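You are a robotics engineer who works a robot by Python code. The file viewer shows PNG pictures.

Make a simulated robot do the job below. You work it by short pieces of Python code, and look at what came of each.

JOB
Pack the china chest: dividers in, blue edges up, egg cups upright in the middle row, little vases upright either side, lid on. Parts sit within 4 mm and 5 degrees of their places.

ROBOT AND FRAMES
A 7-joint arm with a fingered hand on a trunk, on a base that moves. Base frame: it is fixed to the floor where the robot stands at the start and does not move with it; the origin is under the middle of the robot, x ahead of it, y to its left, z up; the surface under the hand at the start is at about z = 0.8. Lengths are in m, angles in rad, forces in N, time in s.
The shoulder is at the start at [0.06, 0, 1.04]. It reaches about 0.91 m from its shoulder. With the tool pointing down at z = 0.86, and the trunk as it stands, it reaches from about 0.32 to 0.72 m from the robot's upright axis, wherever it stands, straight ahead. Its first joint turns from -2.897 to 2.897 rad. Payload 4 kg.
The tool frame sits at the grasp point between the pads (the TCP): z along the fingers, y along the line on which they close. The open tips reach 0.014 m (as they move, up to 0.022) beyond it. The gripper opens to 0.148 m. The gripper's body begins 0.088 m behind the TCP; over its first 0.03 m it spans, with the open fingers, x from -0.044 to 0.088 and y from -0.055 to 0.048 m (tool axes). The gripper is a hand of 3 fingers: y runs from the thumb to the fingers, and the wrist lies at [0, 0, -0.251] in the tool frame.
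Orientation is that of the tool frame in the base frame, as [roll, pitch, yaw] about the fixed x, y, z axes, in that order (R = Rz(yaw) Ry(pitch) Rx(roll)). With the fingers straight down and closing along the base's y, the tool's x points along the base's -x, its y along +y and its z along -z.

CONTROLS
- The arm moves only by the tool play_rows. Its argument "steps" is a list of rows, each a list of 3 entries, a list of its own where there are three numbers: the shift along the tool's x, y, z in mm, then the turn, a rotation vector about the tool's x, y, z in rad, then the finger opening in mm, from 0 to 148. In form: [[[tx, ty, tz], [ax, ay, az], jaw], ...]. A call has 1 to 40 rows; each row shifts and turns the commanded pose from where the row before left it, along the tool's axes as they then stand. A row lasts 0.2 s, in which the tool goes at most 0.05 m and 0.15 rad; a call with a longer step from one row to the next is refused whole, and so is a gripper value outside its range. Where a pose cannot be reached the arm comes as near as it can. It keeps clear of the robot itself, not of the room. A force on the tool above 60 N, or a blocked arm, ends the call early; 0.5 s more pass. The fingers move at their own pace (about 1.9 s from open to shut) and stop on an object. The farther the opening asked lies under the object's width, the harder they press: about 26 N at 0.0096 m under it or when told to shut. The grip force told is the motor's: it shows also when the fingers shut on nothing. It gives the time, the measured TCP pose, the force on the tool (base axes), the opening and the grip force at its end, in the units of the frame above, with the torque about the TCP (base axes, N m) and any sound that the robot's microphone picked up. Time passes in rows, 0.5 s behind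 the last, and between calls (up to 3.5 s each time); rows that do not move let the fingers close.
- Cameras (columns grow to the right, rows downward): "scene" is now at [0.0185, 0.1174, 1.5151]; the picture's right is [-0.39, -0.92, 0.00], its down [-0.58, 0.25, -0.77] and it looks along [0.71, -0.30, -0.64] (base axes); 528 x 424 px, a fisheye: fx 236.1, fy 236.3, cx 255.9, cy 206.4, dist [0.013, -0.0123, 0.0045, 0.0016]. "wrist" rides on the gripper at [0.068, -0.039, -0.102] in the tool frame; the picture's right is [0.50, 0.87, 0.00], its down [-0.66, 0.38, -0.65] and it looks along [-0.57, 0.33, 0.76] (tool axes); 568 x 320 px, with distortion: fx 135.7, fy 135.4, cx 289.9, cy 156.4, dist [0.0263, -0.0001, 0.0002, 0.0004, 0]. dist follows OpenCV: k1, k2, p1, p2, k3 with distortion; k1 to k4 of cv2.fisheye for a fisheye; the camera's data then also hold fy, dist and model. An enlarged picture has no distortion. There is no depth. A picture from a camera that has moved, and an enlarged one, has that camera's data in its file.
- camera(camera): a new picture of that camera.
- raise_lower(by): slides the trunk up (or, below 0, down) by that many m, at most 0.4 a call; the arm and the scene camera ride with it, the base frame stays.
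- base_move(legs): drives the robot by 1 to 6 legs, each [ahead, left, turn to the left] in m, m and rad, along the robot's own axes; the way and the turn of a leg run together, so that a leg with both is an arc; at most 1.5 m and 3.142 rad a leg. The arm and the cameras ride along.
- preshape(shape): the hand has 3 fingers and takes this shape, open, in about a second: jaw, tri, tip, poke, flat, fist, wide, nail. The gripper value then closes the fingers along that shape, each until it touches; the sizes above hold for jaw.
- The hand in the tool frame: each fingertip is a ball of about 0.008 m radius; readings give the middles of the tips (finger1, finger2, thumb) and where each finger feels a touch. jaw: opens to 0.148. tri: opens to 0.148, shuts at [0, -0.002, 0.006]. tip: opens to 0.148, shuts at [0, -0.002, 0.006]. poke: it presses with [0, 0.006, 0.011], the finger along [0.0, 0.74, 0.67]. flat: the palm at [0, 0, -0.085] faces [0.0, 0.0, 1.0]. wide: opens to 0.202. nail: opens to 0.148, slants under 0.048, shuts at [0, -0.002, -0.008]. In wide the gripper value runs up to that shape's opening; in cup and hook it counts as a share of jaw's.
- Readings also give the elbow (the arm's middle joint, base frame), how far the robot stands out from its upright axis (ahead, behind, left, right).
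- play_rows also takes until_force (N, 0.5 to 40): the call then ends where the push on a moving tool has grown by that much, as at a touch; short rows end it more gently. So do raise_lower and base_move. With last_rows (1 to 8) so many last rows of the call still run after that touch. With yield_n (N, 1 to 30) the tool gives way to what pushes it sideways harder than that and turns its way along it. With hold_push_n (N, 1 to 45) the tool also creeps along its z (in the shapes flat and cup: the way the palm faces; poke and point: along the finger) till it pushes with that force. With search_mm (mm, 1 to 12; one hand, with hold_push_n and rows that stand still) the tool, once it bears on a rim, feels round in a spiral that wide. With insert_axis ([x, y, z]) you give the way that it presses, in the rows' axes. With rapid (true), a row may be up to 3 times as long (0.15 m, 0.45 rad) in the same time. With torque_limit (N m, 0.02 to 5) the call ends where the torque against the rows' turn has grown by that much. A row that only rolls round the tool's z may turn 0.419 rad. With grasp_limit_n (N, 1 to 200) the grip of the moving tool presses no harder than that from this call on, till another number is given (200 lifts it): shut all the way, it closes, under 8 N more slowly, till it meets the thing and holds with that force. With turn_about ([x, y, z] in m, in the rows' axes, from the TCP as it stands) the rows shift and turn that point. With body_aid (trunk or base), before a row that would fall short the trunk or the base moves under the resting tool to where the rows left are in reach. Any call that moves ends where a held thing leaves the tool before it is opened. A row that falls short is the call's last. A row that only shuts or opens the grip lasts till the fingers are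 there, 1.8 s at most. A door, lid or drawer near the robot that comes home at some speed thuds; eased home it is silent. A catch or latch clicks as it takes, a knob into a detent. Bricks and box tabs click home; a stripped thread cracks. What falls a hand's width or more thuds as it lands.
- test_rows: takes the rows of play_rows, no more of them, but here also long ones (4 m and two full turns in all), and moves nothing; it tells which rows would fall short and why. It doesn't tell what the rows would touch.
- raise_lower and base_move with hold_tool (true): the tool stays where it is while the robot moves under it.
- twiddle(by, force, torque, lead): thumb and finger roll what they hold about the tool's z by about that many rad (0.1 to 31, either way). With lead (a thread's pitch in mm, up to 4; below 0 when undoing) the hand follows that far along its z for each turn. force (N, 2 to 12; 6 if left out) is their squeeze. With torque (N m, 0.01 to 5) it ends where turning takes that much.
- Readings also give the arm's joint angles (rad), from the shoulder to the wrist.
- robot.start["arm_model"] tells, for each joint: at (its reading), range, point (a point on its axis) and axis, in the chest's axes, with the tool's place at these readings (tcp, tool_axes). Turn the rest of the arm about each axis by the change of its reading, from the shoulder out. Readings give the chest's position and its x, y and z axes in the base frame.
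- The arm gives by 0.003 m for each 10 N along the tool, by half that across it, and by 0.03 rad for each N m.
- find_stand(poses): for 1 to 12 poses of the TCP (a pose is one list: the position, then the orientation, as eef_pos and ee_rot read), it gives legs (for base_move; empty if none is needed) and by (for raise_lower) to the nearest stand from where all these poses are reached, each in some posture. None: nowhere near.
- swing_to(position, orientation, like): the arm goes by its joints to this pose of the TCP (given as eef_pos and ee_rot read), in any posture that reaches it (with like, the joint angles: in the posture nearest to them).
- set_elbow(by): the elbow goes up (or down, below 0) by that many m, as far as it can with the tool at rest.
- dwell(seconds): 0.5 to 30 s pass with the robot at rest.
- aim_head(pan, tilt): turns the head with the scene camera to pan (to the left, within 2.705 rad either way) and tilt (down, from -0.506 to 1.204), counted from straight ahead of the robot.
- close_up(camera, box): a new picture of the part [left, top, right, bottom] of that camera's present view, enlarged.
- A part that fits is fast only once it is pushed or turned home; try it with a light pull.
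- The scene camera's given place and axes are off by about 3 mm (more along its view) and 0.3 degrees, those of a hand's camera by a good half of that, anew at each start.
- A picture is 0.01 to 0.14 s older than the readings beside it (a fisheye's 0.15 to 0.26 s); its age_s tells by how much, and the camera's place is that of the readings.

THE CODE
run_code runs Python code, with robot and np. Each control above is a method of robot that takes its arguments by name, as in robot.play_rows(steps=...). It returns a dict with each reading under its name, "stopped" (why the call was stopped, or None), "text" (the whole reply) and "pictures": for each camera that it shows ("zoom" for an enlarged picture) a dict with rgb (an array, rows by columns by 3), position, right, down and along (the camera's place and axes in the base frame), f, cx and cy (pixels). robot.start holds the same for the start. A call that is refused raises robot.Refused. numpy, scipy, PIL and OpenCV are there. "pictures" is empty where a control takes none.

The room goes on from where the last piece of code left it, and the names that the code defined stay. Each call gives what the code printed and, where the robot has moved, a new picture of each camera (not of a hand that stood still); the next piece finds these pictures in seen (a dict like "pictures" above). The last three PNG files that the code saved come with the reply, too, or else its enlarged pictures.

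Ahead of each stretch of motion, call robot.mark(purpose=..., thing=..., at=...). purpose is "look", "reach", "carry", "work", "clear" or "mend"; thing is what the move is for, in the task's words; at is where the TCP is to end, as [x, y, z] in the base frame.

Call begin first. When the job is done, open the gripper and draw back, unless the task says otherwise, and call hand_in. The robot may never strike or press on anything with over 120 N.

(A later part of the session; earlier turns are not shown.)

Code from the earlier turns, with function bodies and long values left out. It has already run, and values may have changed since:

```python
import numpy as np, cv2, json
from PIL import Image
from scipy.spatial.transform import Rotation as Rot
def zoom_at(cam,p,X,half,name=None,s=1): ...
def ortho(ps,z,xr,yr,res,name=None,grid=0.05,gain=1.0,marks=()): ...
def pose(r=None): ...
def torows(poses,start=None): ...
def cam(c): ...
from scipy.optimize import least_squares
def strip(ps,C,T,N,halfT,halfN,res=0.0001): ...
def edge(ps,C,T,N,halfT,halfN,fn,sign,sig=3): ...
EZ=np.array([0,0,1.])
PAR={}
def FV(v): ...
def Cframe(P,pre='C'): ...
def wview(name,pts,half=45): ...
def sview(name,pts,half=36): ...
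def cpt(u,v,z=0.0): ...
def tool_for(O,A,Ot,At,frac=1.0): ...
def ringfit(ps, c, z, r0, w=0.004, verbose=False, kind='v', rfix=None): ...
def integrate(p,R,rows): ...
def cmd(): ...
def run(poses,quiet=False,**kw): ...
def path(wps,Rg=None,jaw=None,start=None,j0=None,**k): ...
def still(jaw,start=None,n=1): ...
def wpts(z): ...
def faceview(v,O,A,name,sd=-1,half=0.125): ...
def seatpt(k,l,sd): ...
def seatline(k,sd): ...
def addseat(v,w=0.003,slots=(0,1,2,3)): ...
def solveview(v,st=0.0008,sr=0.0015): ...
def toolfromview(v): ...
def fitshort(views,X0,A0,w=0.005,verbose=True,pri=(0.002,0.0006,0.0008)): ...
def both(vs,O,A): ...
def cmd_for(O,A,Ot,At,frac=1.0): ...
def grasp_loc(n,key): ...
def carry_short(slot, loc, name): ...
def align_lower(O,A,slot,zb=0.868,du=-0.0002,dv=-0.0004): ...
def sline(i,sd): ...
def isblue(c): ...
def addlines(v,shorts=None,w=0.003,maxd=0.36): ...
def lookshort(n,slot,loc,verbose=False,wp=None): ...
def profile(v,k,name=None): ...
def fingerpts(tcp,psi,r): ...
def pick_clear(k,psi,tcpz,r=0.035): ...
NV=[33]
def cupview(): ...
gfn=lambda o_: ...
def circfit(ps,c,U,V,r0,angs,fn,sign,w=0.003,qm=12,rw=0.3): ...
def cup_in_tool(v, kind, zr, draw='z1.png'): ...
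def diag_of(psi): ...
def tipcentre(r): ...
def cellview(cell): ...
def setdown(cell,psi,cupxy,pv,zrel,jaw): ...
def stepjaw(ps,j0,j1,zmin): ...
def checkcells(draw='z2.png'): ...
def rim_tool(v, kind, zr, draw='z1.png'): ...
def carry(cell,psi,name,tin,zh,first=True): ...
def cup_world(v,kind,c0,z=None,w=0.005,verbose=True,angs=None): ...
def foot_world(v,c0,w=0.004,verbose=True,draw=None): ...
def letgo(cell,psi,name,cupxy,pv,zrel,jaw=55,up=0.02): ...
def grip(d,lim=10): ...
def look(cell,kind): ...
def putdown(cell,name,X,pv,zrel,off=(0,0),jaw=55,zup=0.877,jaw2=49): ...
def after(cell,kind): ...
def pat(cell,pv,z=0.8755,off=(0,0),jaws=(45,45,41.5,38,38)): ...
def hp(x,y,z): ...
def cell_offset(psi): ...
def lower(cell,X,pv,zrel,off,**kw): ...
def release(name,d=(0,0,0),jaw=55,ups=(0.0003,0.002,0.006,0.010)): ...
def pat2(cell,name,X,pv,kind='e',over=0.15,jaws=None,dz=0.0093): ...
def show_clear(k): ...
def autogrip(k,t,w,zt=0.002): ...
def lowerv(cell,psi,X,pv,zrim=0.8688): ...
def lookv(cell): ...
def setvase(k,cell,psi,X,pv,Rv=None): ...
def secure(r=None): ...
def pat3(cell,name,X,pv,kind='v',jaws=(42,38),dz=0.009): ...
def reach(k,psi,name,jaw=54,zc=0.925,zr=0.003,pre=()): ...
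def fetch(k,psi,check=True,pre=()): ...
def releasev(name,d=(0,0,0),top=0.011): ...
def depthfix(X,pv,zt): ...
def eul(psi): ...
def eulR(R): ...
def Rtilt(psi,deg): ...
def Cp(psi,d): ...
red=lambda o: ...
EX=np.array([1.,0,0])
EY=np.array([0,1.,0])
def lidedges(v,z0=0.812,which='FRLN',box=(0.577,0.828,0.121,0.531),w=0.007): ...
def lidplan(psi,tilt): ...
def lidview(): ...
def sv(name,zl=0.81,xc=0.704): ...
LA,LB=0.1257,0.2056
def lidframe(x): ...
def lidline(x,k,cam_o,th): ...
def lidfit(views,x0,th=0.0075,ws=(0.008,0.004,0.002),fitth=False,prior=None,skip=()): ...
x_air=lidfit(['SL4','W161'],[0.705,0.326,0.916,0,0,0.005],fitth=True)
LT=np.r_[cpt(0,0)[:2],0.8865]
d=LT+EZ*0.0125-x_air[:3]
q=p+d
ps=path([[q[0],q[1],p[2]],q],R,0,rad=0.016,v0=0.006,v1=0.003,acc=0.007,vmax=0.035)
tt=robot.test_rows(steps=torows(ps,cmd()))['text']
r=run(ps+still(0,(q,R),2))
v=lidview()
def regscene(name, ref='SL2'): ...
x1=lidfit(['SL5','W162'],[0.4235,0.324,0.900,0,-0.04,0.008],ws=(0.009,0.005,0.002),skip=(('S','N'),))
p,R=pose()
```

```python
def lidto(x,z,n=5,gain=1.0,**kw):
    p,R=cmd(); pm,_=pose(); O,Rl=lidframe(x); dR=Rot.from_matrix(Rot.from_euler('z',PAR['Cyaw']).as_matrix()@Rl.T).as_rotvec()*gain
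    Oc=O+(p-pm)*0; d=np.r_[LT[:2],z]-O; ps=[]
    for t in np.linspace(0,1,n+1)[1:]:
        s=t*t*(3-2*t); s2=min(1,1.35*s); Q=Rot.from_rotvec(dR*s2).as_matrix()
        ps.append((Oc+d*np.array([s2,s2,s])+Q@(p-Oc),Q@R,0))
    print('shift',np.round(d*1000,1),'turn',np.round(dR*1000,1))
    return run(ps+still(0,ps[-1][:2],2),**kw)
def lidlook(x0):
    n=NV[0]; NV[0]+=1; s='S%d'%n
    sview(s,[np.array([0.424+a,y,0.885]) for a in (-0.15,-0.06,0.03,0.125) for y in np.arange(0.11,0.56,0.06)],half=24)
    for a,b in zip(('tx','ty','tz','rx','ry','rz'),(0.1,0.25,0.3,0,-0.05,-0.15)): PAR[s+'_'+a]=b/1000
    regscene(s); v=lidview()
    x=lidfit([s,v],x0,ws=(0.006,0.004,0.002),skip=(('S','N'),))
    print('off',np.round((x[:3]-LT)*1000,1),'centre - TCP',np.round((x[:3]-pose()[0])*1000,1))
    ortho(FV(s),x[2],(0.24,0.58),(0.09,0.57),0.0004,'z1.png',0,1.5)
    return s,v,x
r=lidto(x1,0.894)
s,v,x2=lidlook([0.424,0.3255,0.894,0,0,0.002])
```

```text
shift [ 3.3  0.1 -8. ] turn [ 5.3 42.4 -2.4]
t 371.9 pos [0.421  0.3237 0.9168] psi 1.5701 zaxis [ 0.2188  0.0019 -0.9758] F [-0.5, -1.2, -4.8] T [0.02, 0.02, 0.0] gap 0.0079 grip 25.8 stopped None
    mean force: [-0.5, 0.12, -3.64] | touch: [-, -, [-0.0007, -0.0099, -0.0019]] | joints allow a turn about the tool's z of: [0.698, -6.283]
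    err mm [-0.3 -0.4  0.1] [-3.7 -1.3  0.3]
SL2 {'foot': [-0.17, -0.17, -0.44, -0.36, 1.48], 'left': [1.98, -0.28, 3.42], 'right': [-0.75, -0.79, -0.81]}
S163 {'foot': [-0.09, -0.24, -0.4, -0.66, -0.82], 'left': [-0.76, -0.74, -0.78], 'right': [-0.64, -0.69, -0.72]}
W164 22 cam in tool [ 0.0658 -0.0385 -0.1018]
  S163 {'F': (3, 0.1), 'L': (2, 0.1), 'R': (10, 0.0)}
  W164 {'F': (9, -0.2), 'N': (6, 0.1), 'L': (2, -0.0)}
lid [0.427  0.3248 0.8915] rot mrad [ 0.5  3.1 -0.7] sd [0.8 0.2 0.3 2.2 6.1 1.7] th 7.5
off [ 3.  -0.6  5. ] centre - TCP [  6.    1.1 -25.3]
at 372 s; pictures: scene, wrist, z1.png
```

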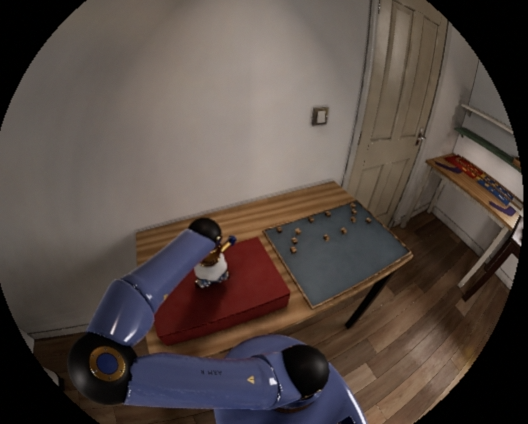

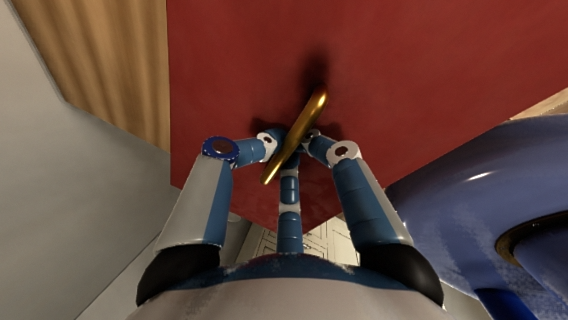

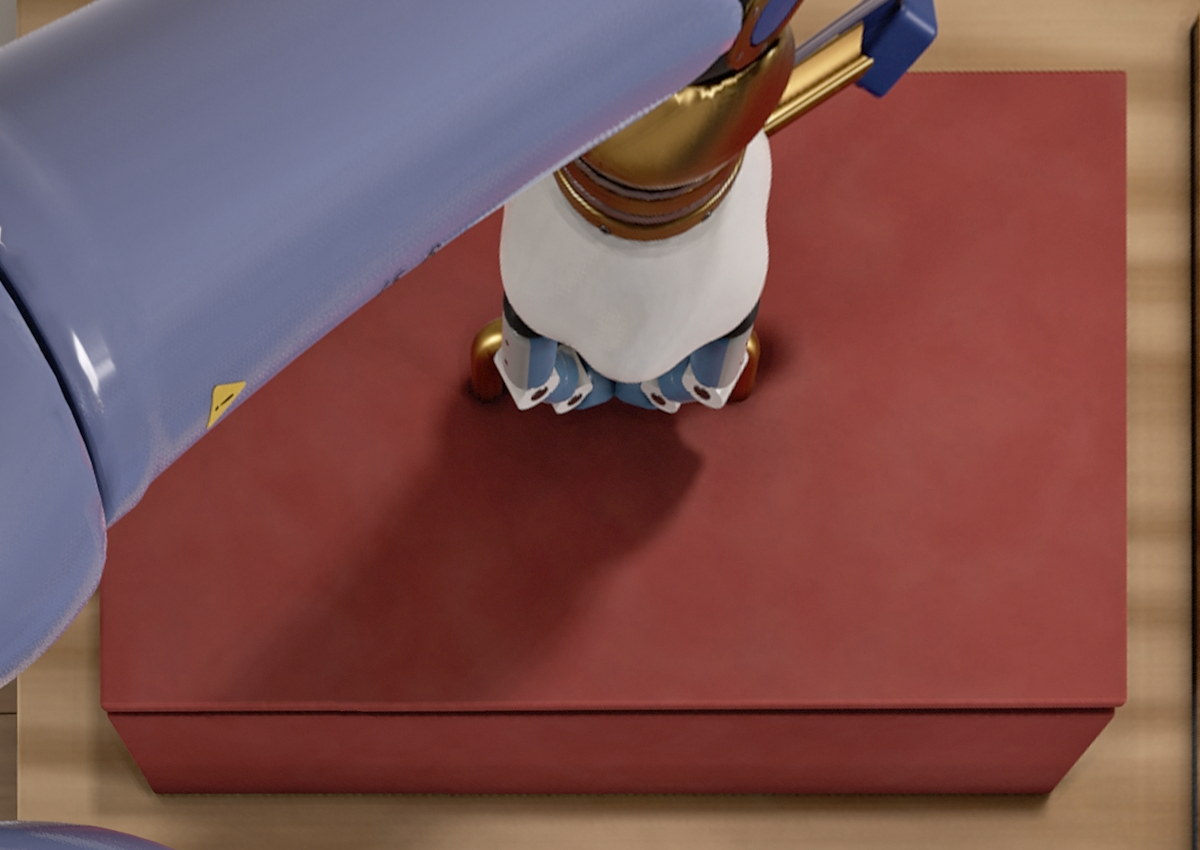

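```python
lum=lambda o:o[:,0]*1.0
def nearedge(s,x):
    ps=FV(s); O,Rl=lidframe(x); Oc,U,V=Cframe(PAR); Oc=np.r_[Oc[:2],0]; a=[];b=[]
    for t in np.linspace(-0.18,0.18,7):
        e,q=edge(ps,O-Rl[:,0]*LA+Rl[:,1]*t-EZ*0.0075,Rl[:,1],-Rl[:,0],0.01,0.003,lum,-1,sig=2); a.append(None if e is None else round(e*1000,2))
        e,q=edge(ps,Oc-U*0.1256+V*t+EZ*0.879,V,-U,0.01,0.003,lum,1,sig=2); b.append(None if e is None else round(e*1000,2))
    print('lid lower edge, outward of the fit',a); print('rim edge, outward of the model',b)
nearedge(s,x2)
S=cam('scene'); ims=[]
for yy in (0.531,0.12):
    z=zoom_at('scene',S,np.array([0.2984,yy,0.882]),7); ims.append(np.array(Image.fromarray((255*(z['rgb']/255.)**(1/1.5)).astype(np.uint8))))
Image.fromarray(np.hstack(ims)).save('z2.png')
```

```text
lid lower edge, outward of the fit [0.77, 1.09, 1.39, 1.73, 2.29, 2.61, 2.48]
rim edge, outward of the model [-1.26, -1.27, -1.32, -1.3, -1.08, -1.09, -1.44]
at 372 s; pictures: z2.png
```

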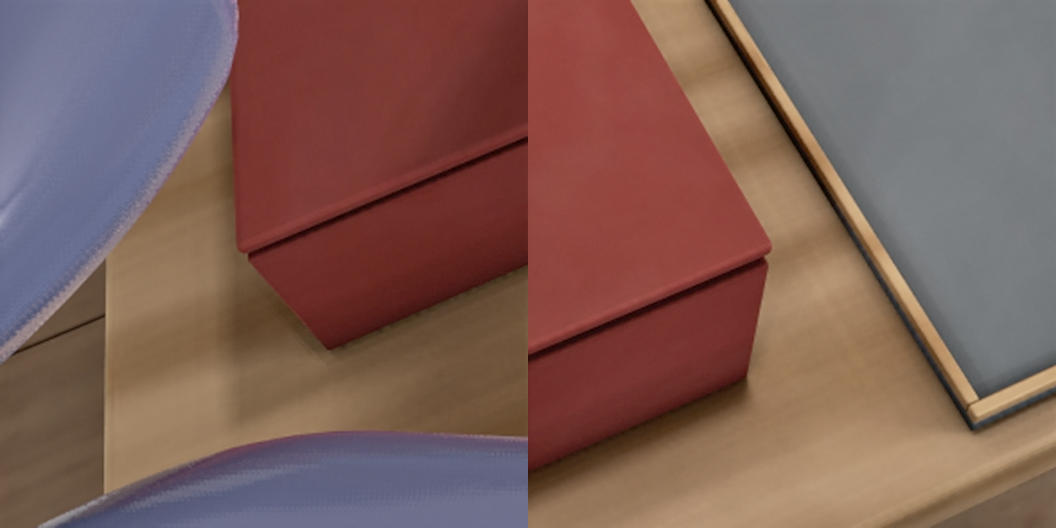

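```python
p,R=cmd(); Q=Rot.from_rotvec([0,0,-0.002]).as_matrix(); d=np.array([-0.0014,0.0009,0])
ps=[(p+d*0.6,Q@R,0),(p+d-EZ*0.0004,Q@R,0)]+[(p+d-EZ*h,Q@R,0) for h in (0.0014,0.0026,0.0038,0.0048,0.0058,0.0068,0.0078)]
r=run(ps,until_force=3.2); print(r['text'])
s,v,x3=lidlook([0.424,0.3255,0.887,0,0,0.002]); nearedge(s,x3)
S=cam('scene'); ims=[]
for yy in (0.531,0.12):
    z=zoom_at('scene',S,np.array([0.2984,yy,0.882]),7); ims.append(np.array(Image.fromarray((255*(z['rgb']/255.)**(1/1.5)).astype(np.uint8))))
Image.fromarray(np.hstack(ims)).save('z2.png')
```

```text
t 374.3 pos [0.4184 0.3268 0.9107] psi 1.5701 zaxis [ 0.2188  0.0019 -0.9758] F [1.9, -1.2, -3.0] T [0.02, 0.01, -0.02] gap 0.0083 grip 26.2 stopped stopped in row 9: the force on the tool changed by as much as was asked; the commanded pose now lies on the row's line, as far along as the tool got
    touch: [-, -, [0.0, -0.0086, -0.0019]] | joints allow a turn about the tool's z of: [0.698, -6.283] | stopped in row 9: the force on the tool changed by as much as was asked; the commanded pose now lies on the row's line, as far along as the tool got
time_s: 374.3
eef_pos: [0.4184, 0.3268, 0.9107]
ee_rot: [-2.921, 0.002, -1.571]
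contact_force: [1.9, -1.2, -3.0]
wrist_torque: [0.02, 0.01, -0.02]
finger_gap: 0.0083
gripper_force: 26.2
shape: jaw
fingertips: [[0.0045, 0.0011, 0.0031], [-0.0049, 0.0013, 0.0042], [-0.0002, -0.011, 0.0038]]
touch: [-, -, [0.0, -0.0086, -0.0019]]
joint angles: [1.637, -0.967, 1.443, 2.302, 1.197, 1.11, 2.332]
elbow: [0.1131, 0.5164, 1.2365]
joints allow a turn about the tool's z of: [0.698, -6.283]
trunk travel left (down, up): [-0.476, 0.114]
robot x, y, heading: [-0.0012, 0.2454, 0.005]
stands out: [0.47, 0.285, 0.354, 0.295]
chest position: [-0.0005, 0.2434, 1.041]
chest axes: [[1.0, 0.0057, -0.0004], [-0.0057, 1.0, 0.0], [0.0004, 0.0, 1.0]]
head pan, tilt: [-0.405, 0.688]
stopped in row 9: the force on the tool changed by as much as was asked; the commanded pose now lies on the row's line, as far along as the tool got
SL2 {'foot': [-0.17, -0.17, -0.44, -0.36, 1.48], 'left': [1.98, -0.28, 3.42], 'right': [-0.75, -0.79, -0.81]}
S165 {'foot': [-0.1, -0.22, -0.43, -0.69, -0.77], 'left': [-0.71, -0.68, -0.72], 'right': [-0.63, -0.67, -0.71]}
W166 22 cam in tool [ 0.0675 -0.0393 -0.1023]
  S165 {'F': (3, 0.1), 'L': (2, -0.0), 'R': (10, -0.0)}
  W166 {'F': (9, 0.0), 'N': (6, 0.3), 'L': (5, -0.2)}
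lid [0.423  0.3266 0.8874] rot mrad [  2.9 -13.4   1.3] sd [0.7 0.2 0.3 1.8 4.8 1.5] th 7.5
off [-0.9  1.2  0.9] centre - TCP [  4.6  -0.2 -23.3]
lid lower edge, outward of the fit [None, None, None, -2.5, -2.22, -2.16, -2.51]
rim edge, outward of the model [2.1, 2.46, 0.8, 2.21, None, None, 0.28]
at 374 s; pictures: scene, wrist, z1.png, z2.png
```

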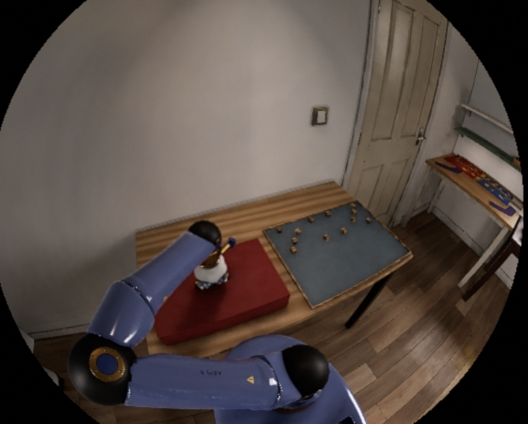

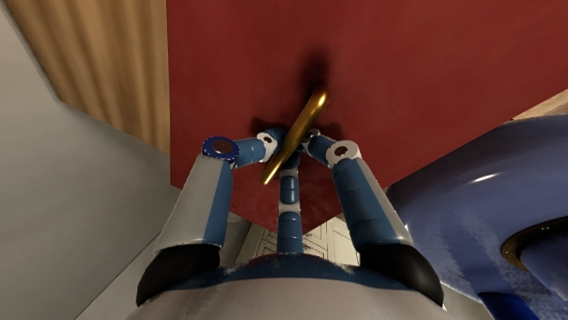

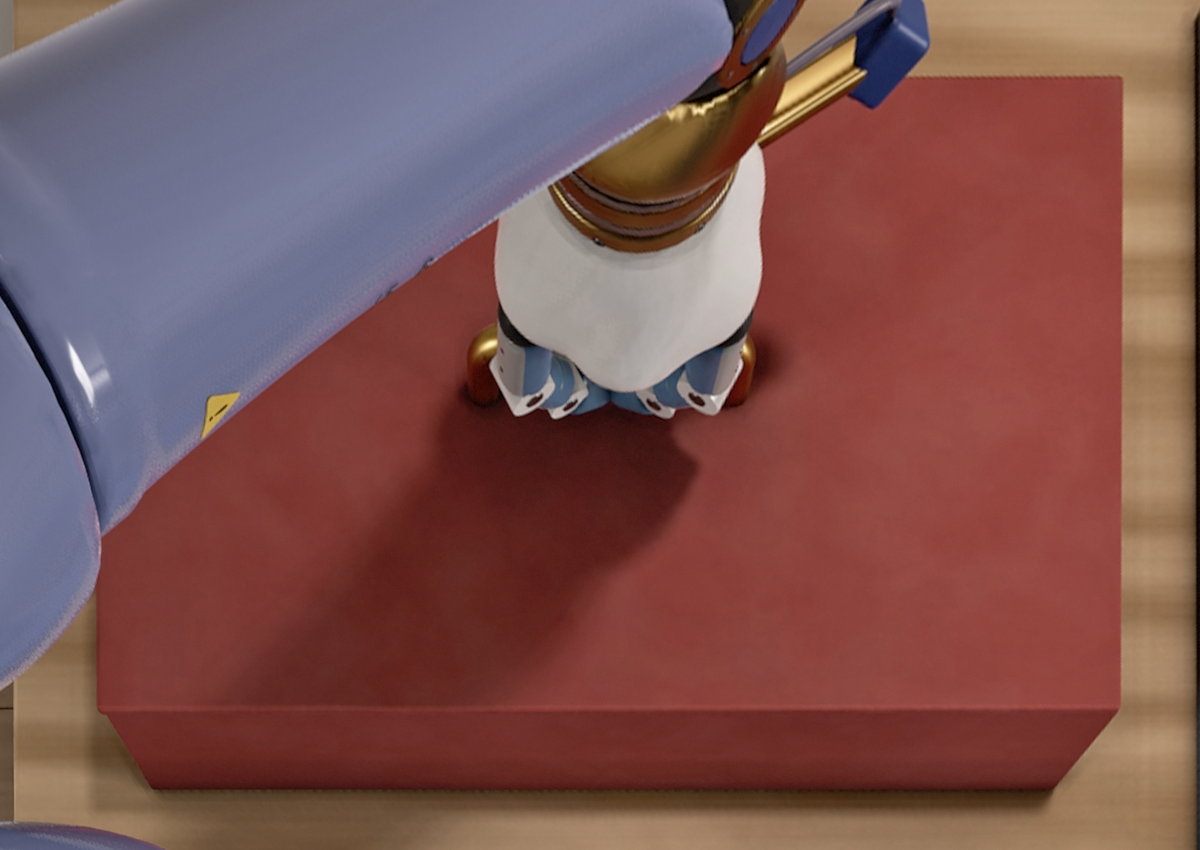

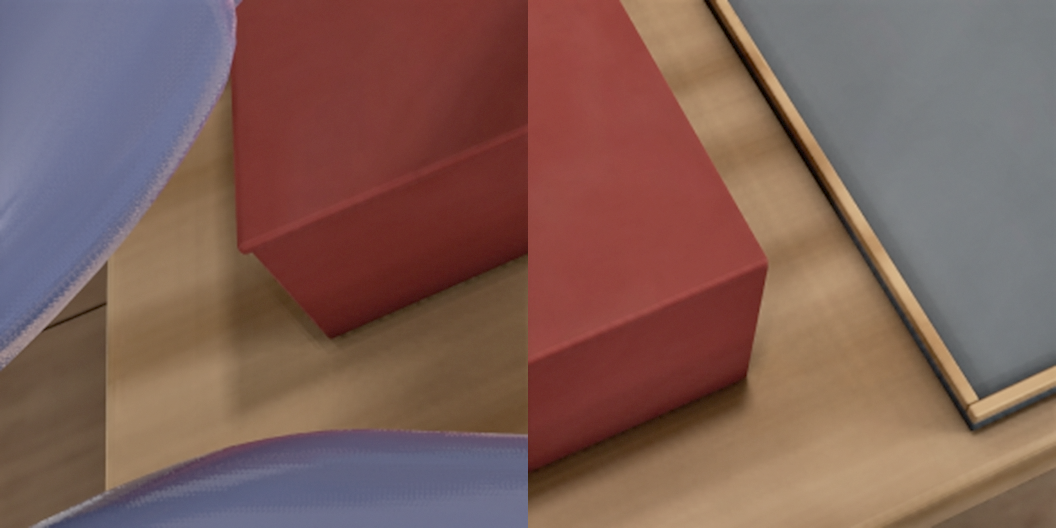

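```python
p,R=cmd(); d=np.array([0.0008,-0.0010,0])
ps=[(p+d*0.6-EZ*0.0005,R,0),(p+d-EZ*0.0013,R,0),(p+d-EZ*0.0021,R,0),(p+d-EZ*0.0029,R,0)]
r=run(ps+still(0,ps[-1][:2],3)); print(r['text'])
s,v,x4=lidlook([0.424,0.3255,0.8855,0,0,0.002])
S=cam('scene'); ims=[]
for yy in (0.531,0.12):
    z=zoom_at('scene',S,np.array([0.2984,yy,0.882]),7); ims.append(np.array(Image.fromarray((255*(z['rgb']/255.)**(1/1.5)).astype(np.uint8))))
Image.fromarray(np.hstack(ims)).save('z2.png')
```

```text
t 375.8 pos [0.4196 0.3261 0.9083] psi 1.5701 zaxis [ 0.2188  0.0019 -0.9758] F [0.0, 0.5, -1.7] T [0.01, 0.01, -0.03] gap 0.0083 grip 25.8 stopped None
    mean force: [0.5, -0.29, -2.17] | touch: [-, -, [-0.0007, -0.0091, -0.002]] | joints allow a turn about the tool's z of: [0.698, -6.283]
    err mm [-1.1  2.1  0.5] [-3.7 -1.3  2.3]
time_s: 375.8
eef_pos: [0.4196, 0.3261, 0.9083]
ee_rot: [-2.921, 0.002, -1.571]
contact_force: [0.0, 0.5, -1.7]
mean force: [0.5, -0.29, -2.17]
wrist_torque: [0.01, 0.01, -0.03]
finger_gap: 0.0083
gripper_force: 25.8
shape: jaw
fingertips: [[0.0045, 0.0011, 0.0031], [-0.0049, 0.0013, 0.0042], [0.0001, -0.0109, 0.0029]]
touch: [-, -, [-0.0007, -0.0091, -0.002]]
joint angles: [1.644, -0.967, 1.454, 2.304, 1.206, 1.103, 2.327]
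elbow: [0.1148, 0.5177, 1.233]
joints allow a turn about the tool's z of: [0.698, -6.283]
trunk travel left (down, up): [-0.476, 0.114]
robot x, y, heading: [-0.0012, 0.2454, 0.005]
stands out: [0.471, 0.285, 0.354, 0.295]
chest position: [-0.0008, 0.2436, 1.041]
chest axes: [[1.0, 0.0058, -0.0002], [-0.0058, 1.0, -0.0002], [0.0002, 0.0002, 1.0]]
head pan, tilt: [-0.405, 0.688]
SL2 {'foot': [-0.17, -0.17, -0.44, -0.36, 1.48], 'left': [1.98, -0.28, 3.42], 'right': [-0.75, -0.79, -0.81]}
S167 {'foot': [-0.1, -0.26, -0.42, -0.72, -0.85], 'left': [-0.72, -0.71, -0.74], 'right': [-0.66, -0.71, -0.75]}
W168 22 cam in tool [ 0.0671 -0.0391 -0.1025]
  S167 {'F': (3, 0.0), 'L': (2, 0.1), 'R': (10, 0.0)}
  W168 {'F': (9, 0.1), 'N': (5, 0.3), 'L': (5, -0.2)}
lid [0.4229 0.3266 0.8855] rot mrad [ 5.3 -0.   1.8] sd [0.6 0.2 0.3 1.8 4.4 1.4] th 7.5
off [-1.1  1.2 -1. ] centre - TCP [  3.3   0.5 -22.8]
at 376 s; pictures: scene, wrist, z1.png, z2.png
```

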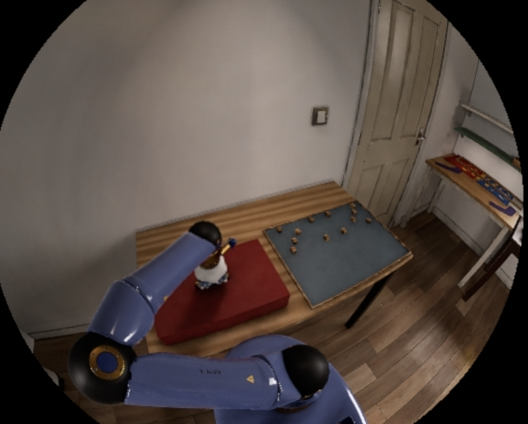

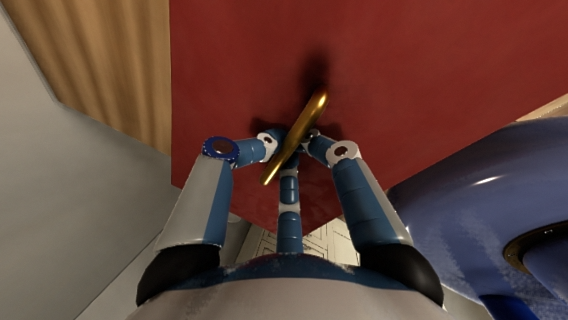

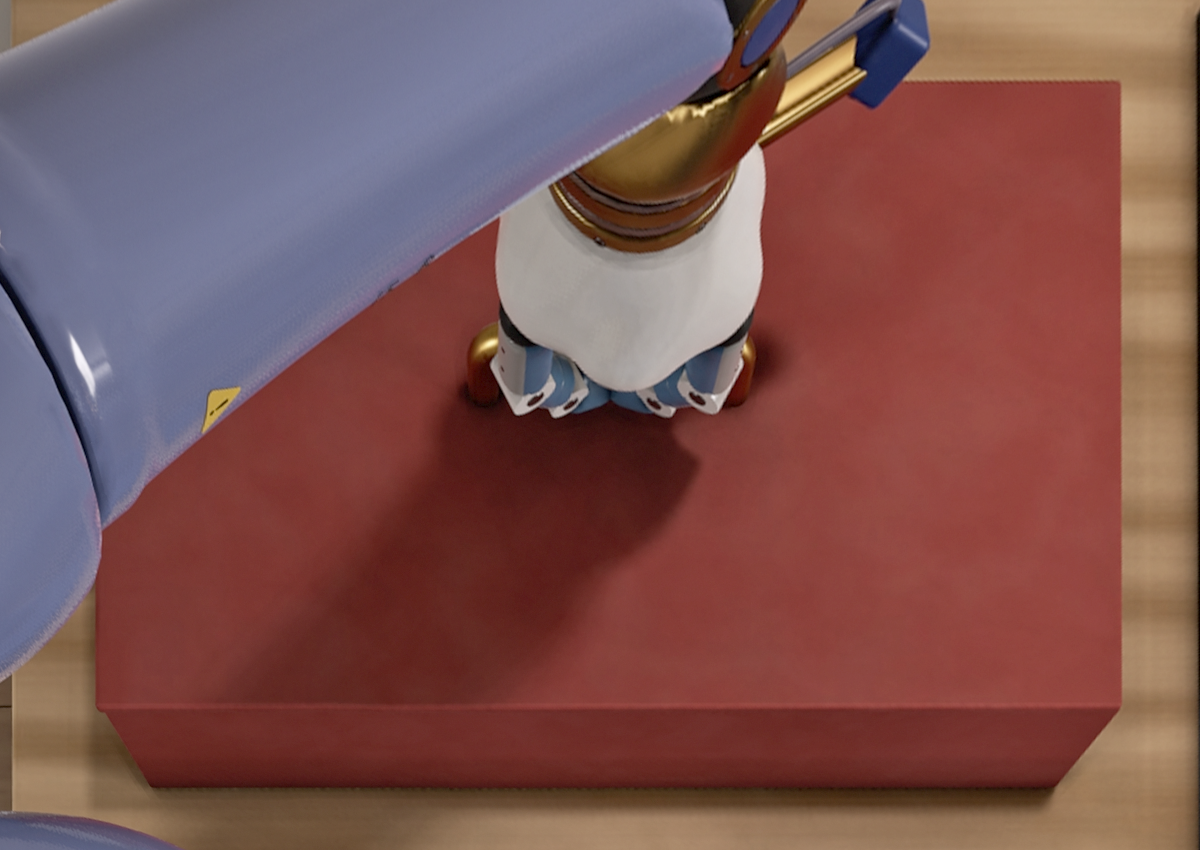

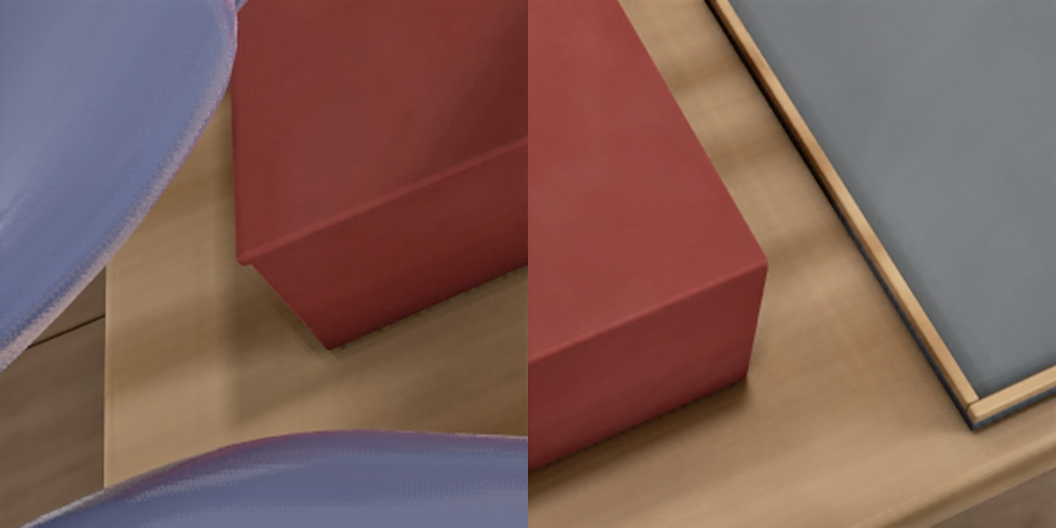

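```python
p,R=cmd(); robot.mark(purpose='work',thing='lid',at=[0.42,0.3255,0.899])
q=p-EZ*0.001
r=run([(q,R,0),(q,R,54)])
p,R=cmd()
r=run([(p-EZ*h,R,54) for h in (0.002,0.0035,0.0048,0.006,0.0072,0.0084,0.0096,0.0108)],until_force=10); print(r['text'])
s,v,x5=lidlook([0.424,0.3255,0.885,0,0,0.002])
```

```text
t 376.9 pos [0.42   0.3263 0.9071] psi 1.5701 zaxis [ 0.2208  0.0019 -0.9753] F [-0.6, -0.3, -1.4] T [0.04, 0.01, 0.0] gap 0.0539 grip 0.1 stopped None
    joints allow a turn about the tool's z of: [0.698, -6.283]
    err mm [-0.5  2.   0.2] [-3.2 -3.1  2. ]
t 378.6 pos [0.4205 0.326  0.9054] psi 1.5701 zaxis [ 0.2188  0.0019 -0.9758] F [1.2, 0.0, 3.6] T [0.03, 0.01, 0.01] gap 0.0551 grip 0.1 stopped stopped in row 6: the force on the tool changed by as much as was asked; the commanded pose now lies on the row's line, as far along as the tool got
    touch: [[0.0272, 0.0204, 0.0151], [-0.0273, 0.0203, 0.0144], -] | joints allow a turn about the tool's z of: [0.698, -6.283] | stopped in row 6: the force on the tool changed by as much as was asked; the commanded pose now lies on the row's line, as far along as the tool got
time_s: 378.6
eef_pos: [0.4205, 0.326, 0.9054]
ee_rot: [-2.921, 0.002, -1.571]
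contact_force: [1.2, 0.0, 3.6]
wrist_torque: [0.03, 0.01, 0.01]
finger_gap: 0.0551
gripper_force: 0.1
shape: jaw
fingertips: [[0.0299, 0.0177, 0.0057], [-0.0297, 0.0178, 0.0061], [-0.0003, -0.0353, 0.0063]]
touch: [[0.0272, 0.0204, 0.0151], [-0.0273, 0.0203, 0.0144], -]
joint angles: [1.649, -0.967, 1.466, 2.306, 1.213, 1.096, 2.321]
elbow: [0.1151, 0.5138, 1.2363]
joints allow a turn about the tool's z of: [0.698, -6.283]
trunk travel left (down, up): [-0.476, 0.114]
robot x, y, heading: [-0.0012, 0.2454, 0.005]
stands out: [0.485, 0.285, 0.354, 0.295]
chest position: [-0.0009, 0.2436, 1.0409]
chest axes: [[1.0, 0.0058, 0.0], [-0.0058, 1.0, -0.0002], [0.0, 0.0002, 1.0]]
head pan, tilt: [-0.405, 0.688]
stopped in row 6: the force on the tool changed by as much as was asked; the commanded pose now lies on the row's line, as far along as the tool got
SL2 {'foot': [-0.17, -0.17, -0.44, -0.36, 1.48], 'left': [1.98, -0.28, 3.42], 'right': [-0.75, -0.79, -0.81]}
S169 {'foot': [-0.23, -0.3, -0.56, -0.8, -0.94], 'left': [-0.73, -0.76, -0.75], 'right': [-0.69, -0.75, -0.8]}
W170 22 cam in tool [ 0.0672 -0.0394 -0.1013]
  S169 {'F': (3, 0.1), 'L': (2, 0.0), 'R': (10, -0.0)}
  W170 {'F': (4, -0.2), 'N': (6, -0.0), 'L': (5, 0.0)}
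lid [0.4257 0.3262 0.8845] rot mrad [ 6.   9.2 -2. ] sd [0.8 0.2 0.3 2.3 5.6 1.6] th 7.5
off [ 1.7  0.7 -2. ] centre - TCP [  5.2   0.2 -20.9]
at 379 s; pictures: scene, wrist, z1.png
```

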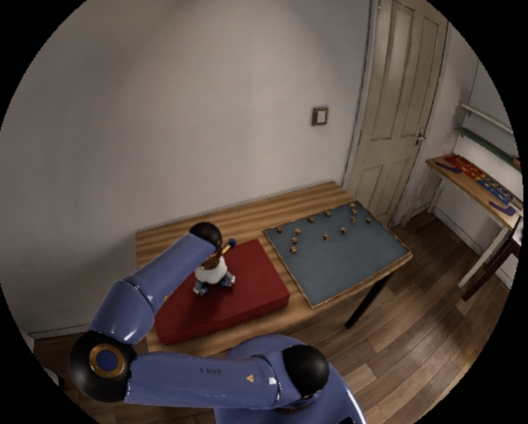

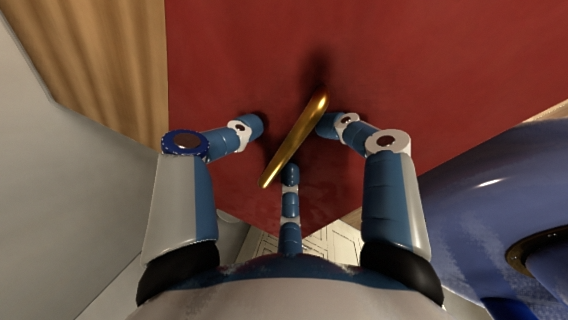

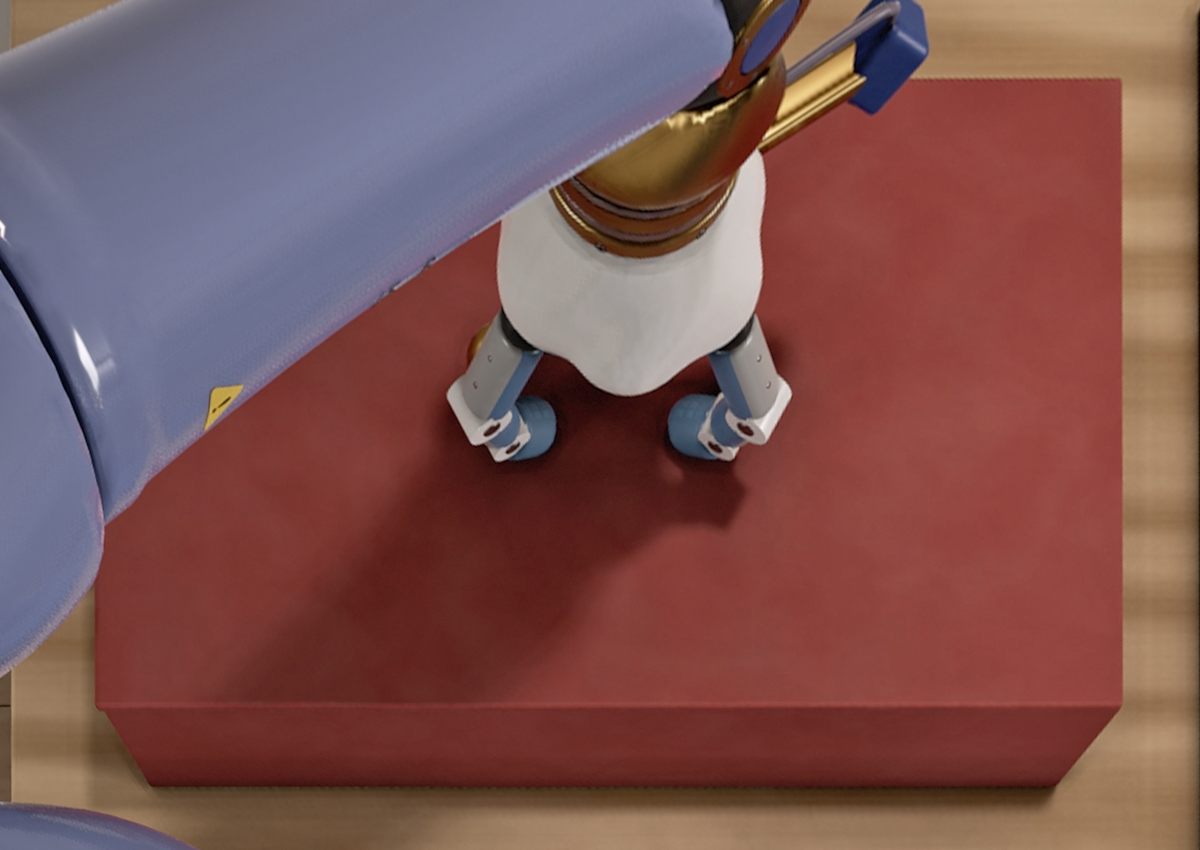

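```python
p,R=cmd(); tgt=np.array([0.40,0.36,1.05])
robot.mark(purpose='clear',thing='lid',at=tgt.tolist())
ps=path([[p[0],p[1],0.98],tgt],R,148,rad=0.04,v0=0.008,v1=0.01,acc=0.012,vmax=0.035)
ps=stepjaw(ps,54,148,0.94); ps+=still(148,ps[-1][:2],2)
tt=robot.test_rows(steps=torows(ps,cmd()))['text']; print(len(ps),tt); assert tt.startswith('every')
r=run(ps,grasp_limit_n=200); print(r['text'])
n=NV[0]; NV[0]+=1; s='S%d'%n
sview(s,[np.array([0.424+a,y,0.885]) for a in (-0.15,-0.06,0.03,0.125) for y in np.arange(0.11,0.56,0.06)],half=24)
for a,b in zip(('tx','ty','tz','rx','ry','rz'),(0.1,0.25,0.3,0,-0.05,-0.15)): PAR[s+'_'+a]=b/1000
regscene(s)
n=NV[0]; NV[0]+=1; v='W%d'%n
wview(v,[np.array([0.424+a,y,0.885]) for a in (-0.125,0,0.125) for y in np.arange(0.12,0.54,0.1)])
x6=lidfit([s,v],[0.424,0.3255,0.885,0,0,0.002],ws=(0.006,0.004,0.002),th=0.006,skip=(('S','N'),)); print('off',np.round((x6[:3]-LT)*1000,1))
ortho(FV(s),0.885,(0.24,0.58),(0.09,0.57),0.0004,'z1.png',0,1.5,marks=[tuple(cpt(a,b)[:2]) for a in (-0.1256,0.1256) for b in (-0.2055,0.2055)])
ortho(FV(v),0.885,(0.24,0.58),(0.09,0.57),0.0005,'z2.png',0,1.3,marks=[tuple(cpt(a,b)[:2]) for a in (-0.1256,0.1256) for b in (-0.2055,0.2055)])
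```

```text
10 every row is in reach
fingertips at the last pose, as now bent (base frame): [[0.385, 0.33, 1.039], [0.385, 0.39, 1.039], [0.436, 0.36, 1.05]]
t 380.6 pos [0.3983 0.3601 1.049 ] psi 1.5701 zaxis [ 0.2208  0.0019 -0.9753] F [0.4, -0.1, -0.4] T [-0.02, -0.01, 0.0] gap 0.1478 grip 0.1 stopped None
    mean force: [-0.63, 0.15, 0.2] | joints allow a turn about the tool's z of: [0.698, -6.283]
    err mm [-1.7  0.1 -1. ] [-2.7 -2.6  1.7]
time_s: 380.6
eef_pos: [0.3983, 0.3601, 1.049]
ee_rot: [-2.919, 0.002, -1.571]
contact_force: [0.4, -0.1, -0.4]
mean force: [-0.63, 0.15, 0.2]
wrist_torque: [-0.02, -0.01, 0.0]
finger_gap: 0.1478
gripper_force: 0.1
shape: jaw
fingertips: [[0.071, 0.041, 0.006], [-0.0704, 0.0408, 0.0063], [-0.0005, -0.0805, 0.0058]]
joint angles: [1.438, -0.937, 1.08, 2.077, 0.911, 1.429, 2.587]
elbow: [0.0516, 0.5089, 1.2565]
joints allow a turn about the tool's z of: [0.698, -6.283]
trunk travel left (down, up): [-0.476, 0.114]
robot x, y, heading: [-0.0012, 0.2454, 0.005]
stands out: [0.492, 0.285, 0.346, 0.295]
chest position: [-0.0008, 0.2436, 1.0415]
chest axes: [[1.0, 0.0058, -0.0001], [-0.0058, 1.0, -0.0001], [0.0001, 0.0001, 1.0]]
head pan, tilt: [-0.405, 0.688]
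SL2 {'foot': [-0.17, -0.17, -0.44, -0.36, 1.48], 'left': [1.98, -0.28, 3.42], 'right': [-0.75, -0.79, -0.81]}
S171 {'foot': [-0.15, -0.27, -0.55, -0.77, -0.9], 'left': [-0.82, -0.8, -0.83], 'right': [-0.78, -0.84, -0.85]}
W172 11 cam in tool [ 0.0648 -0.0401 -0.1027]
  S171 {'F': (6, 0.1), 'L': (6, 0.1), 'R': (10, -0.0)}
  W172 {'F': (8, 0.2), 'N': (11, 0.3), 'L': (10, -0.5)}
lid [0.4243 0.326  0.8854] rot mrad [13.6  3.7  0.8] sd [0.4 0.2 0.3 3.2 4.1 1.5] th 6.0
off [ 0.3  0.5 -1.1]
at 381 s; pictures: scene, wrist, z1.png, z2.png
```

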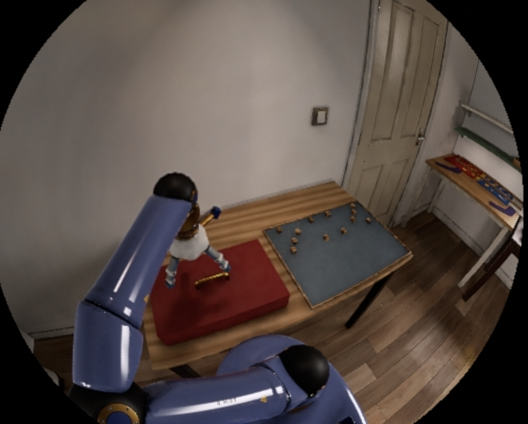

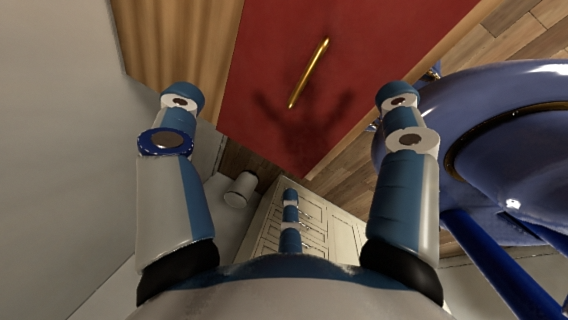

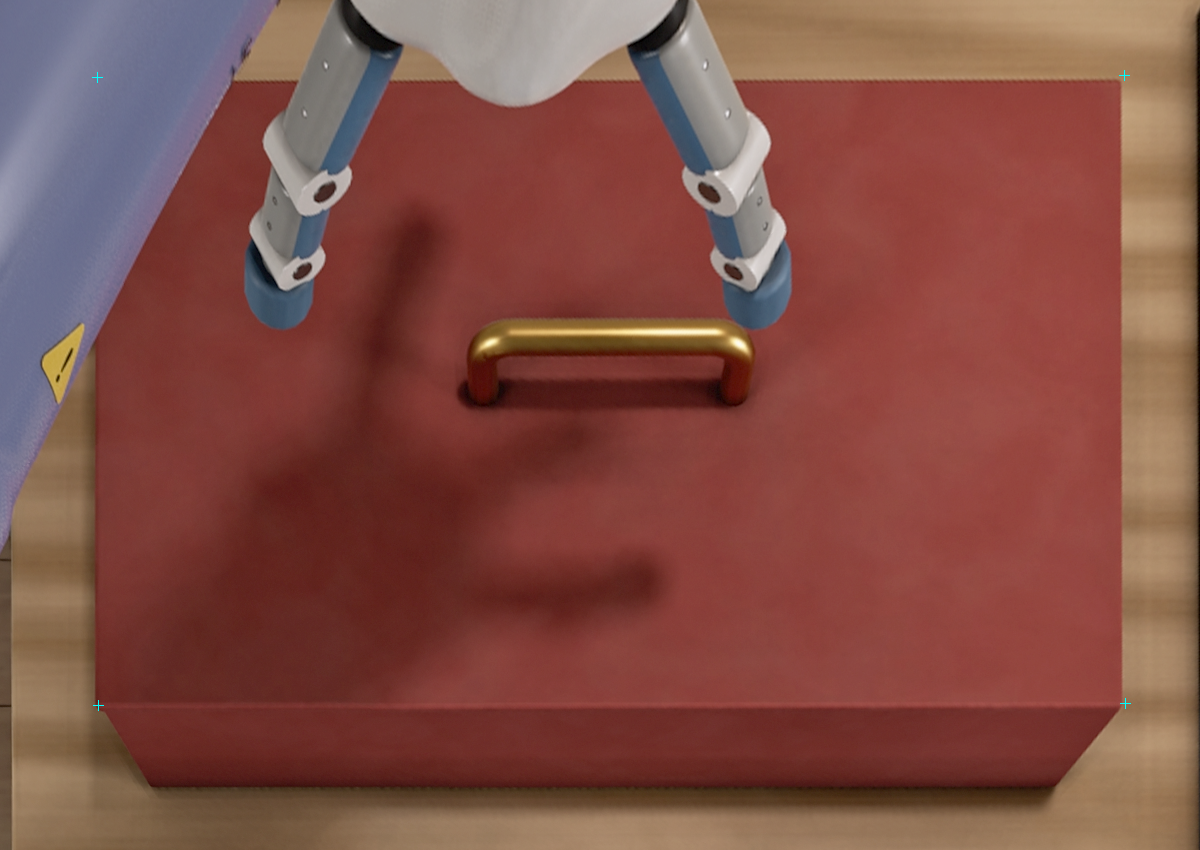

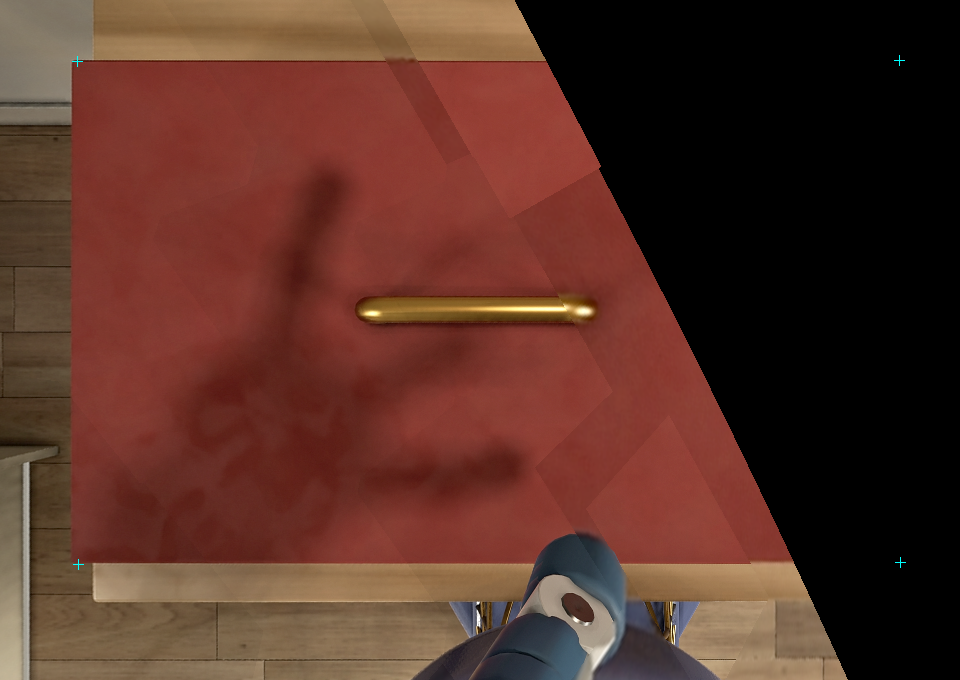

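```python
def widths(v,z=0.885,scene=False):
    ps=FV(v); o=np.asarray(ps[0]['position']); rows=[]
    for y in np.arange(0.135,0.52,0.015):
        try:
            f,qf=edge(ps,np.array([0.549,y,z]),EY,EX,0.006,0.004,red,-1,sig=4)
            n,qn=(edge(ps,np.array([0.2984,y,z]),EY,-EX,0.007,0.0035,lambda o_:o_[:,0]*1.0,-1,sig=2) if scene else edge(ps,np.array([0.2984,y,z]),EY,-EX,0.006,0.004,red,-1,sig=4))
        except Exception: continue
        rows.append((y,np.nan if f is None or qf<22 else 549+f*1000,np.nan if n is None else 298.4-n*1000))
    a=np.array(rows); out=[]
    for j in (1,2):
        m=np.isfinite(a[:,j]); s_=least_squares(lambda c:(c[0]+c[1]*(a[m,0]-0.3255)-a[m,j])/0.15,[np.nanmedian(a[:,j]),0],loss='cauchy'); out.append(s_.x)
        print(v,'far' if j==1 else 'near',np.round(s_.x,2),'inliers',int((np.abs(s_.fun)<2).sum()),'of',m.sum())
    w0,w1=out[0]-out[1]; H=o[2]-z
    print('  width',round(w0,2),'-> roll mrad',round(w1/w0*H*1000,1),'height for 250.4 wide',round(z+H*(w0/250.4-1),4))
widths(s,scene=True); widths(v); widths('W170'); widths('W168')
print('on the table, for comparison'); 
ps=FV('W158'); print([round(1000*(0.83+edge(ps,np.array([0.83,y,0.8116]),EY,EX,0.006,0.005,red,-1,sig=4)[0]),1) for y in (0.3,0.32,0.34) if edge(ps,np.array([0.83,y,0.8116]),EY,EX,0.006,0.005,red,-1,sig=4)[0] is not None])
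S=cam('scene'); ims=[]
for yy in (0.531,0.12):
    z=zoom_at('scene',S,np.array([0.2984,yy,0.882]),7); ims.append(np.array(Image.fromarray((255*(z['rgb']/255.)**(1/1.5)).astype(np.uint8))))
Image.fromarray(np.hstack(ims)).save('z2.png')
ortho(FV(s),0.885,(0.275,0.325),(0.48,0.55),0.0001,'z1.png',0.005,1.8)
ortho(FV(s),0.885,(0.275,0.325),(0.10,0.17),0.0001,'z3.png',0.005,1.8)
```

```text
S171 far [547.83  -1.08] inliers 15 of 16
S171 near [297.    -2.28] inliers 24 of 26
  width 250.83 -> roll mrad 3.0 height for 250.4 wide 0.8861
W172 far [549.82   1.34] inliers 12 of 14
W172 near [298.5    1.17] inliers 18 of 21
  width 251.32 -> roll mrad 0.2 height for 250.4 wide 0.886
W170 far [549.81  -2.15] inliers 7 of 8
W170 near [299.23   2.31] inliers 11 of 18
  width 250.58 -> roll mrad -2.2 height for 250.4 wide 0.8851
W168 far [ 5.4883e+02 -5.0000e-01] inliers 15 of 15
W168 near [296.87   0.61] inliers 12 of 20
  width 251.96 -> roll mrad -0.6 height for 250.4 wide 0.8858
on the table, for comparison
[831.6, 831.1, 831.1]
at 381 s; pictures: z2.png, z1.png, z3.png
```

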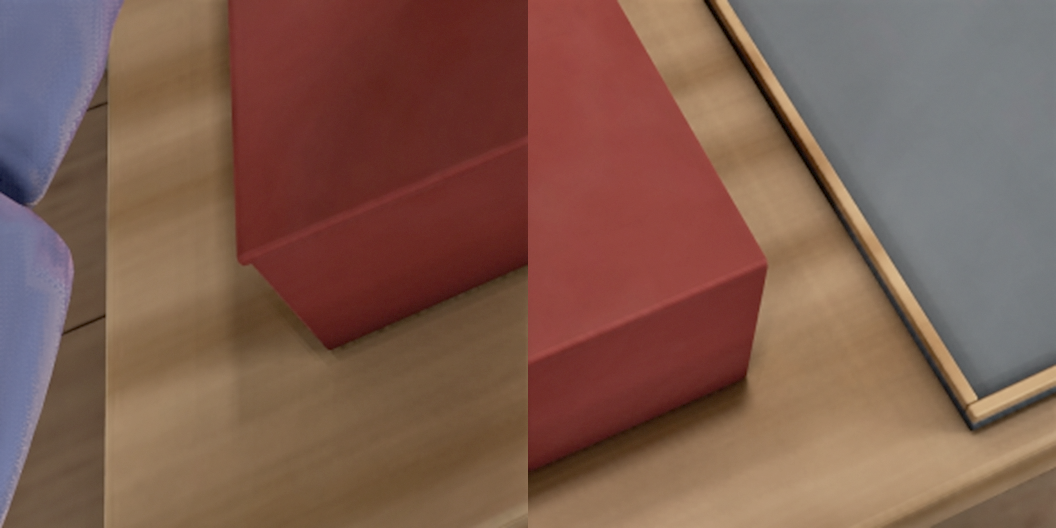

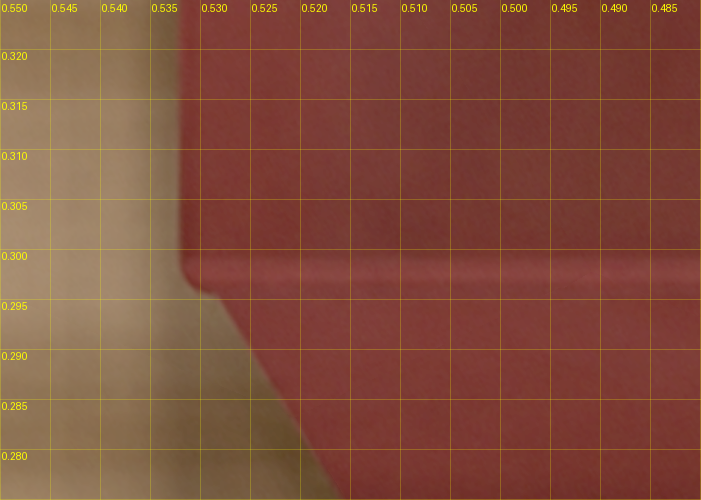

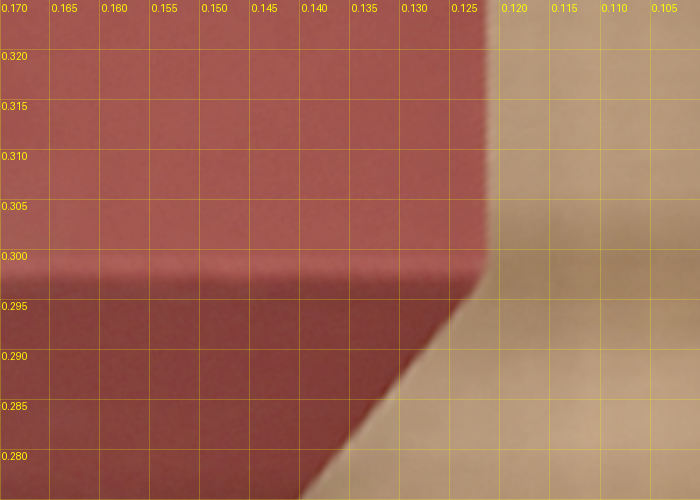

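Request:
hand_in()

```text
Handed in.
```

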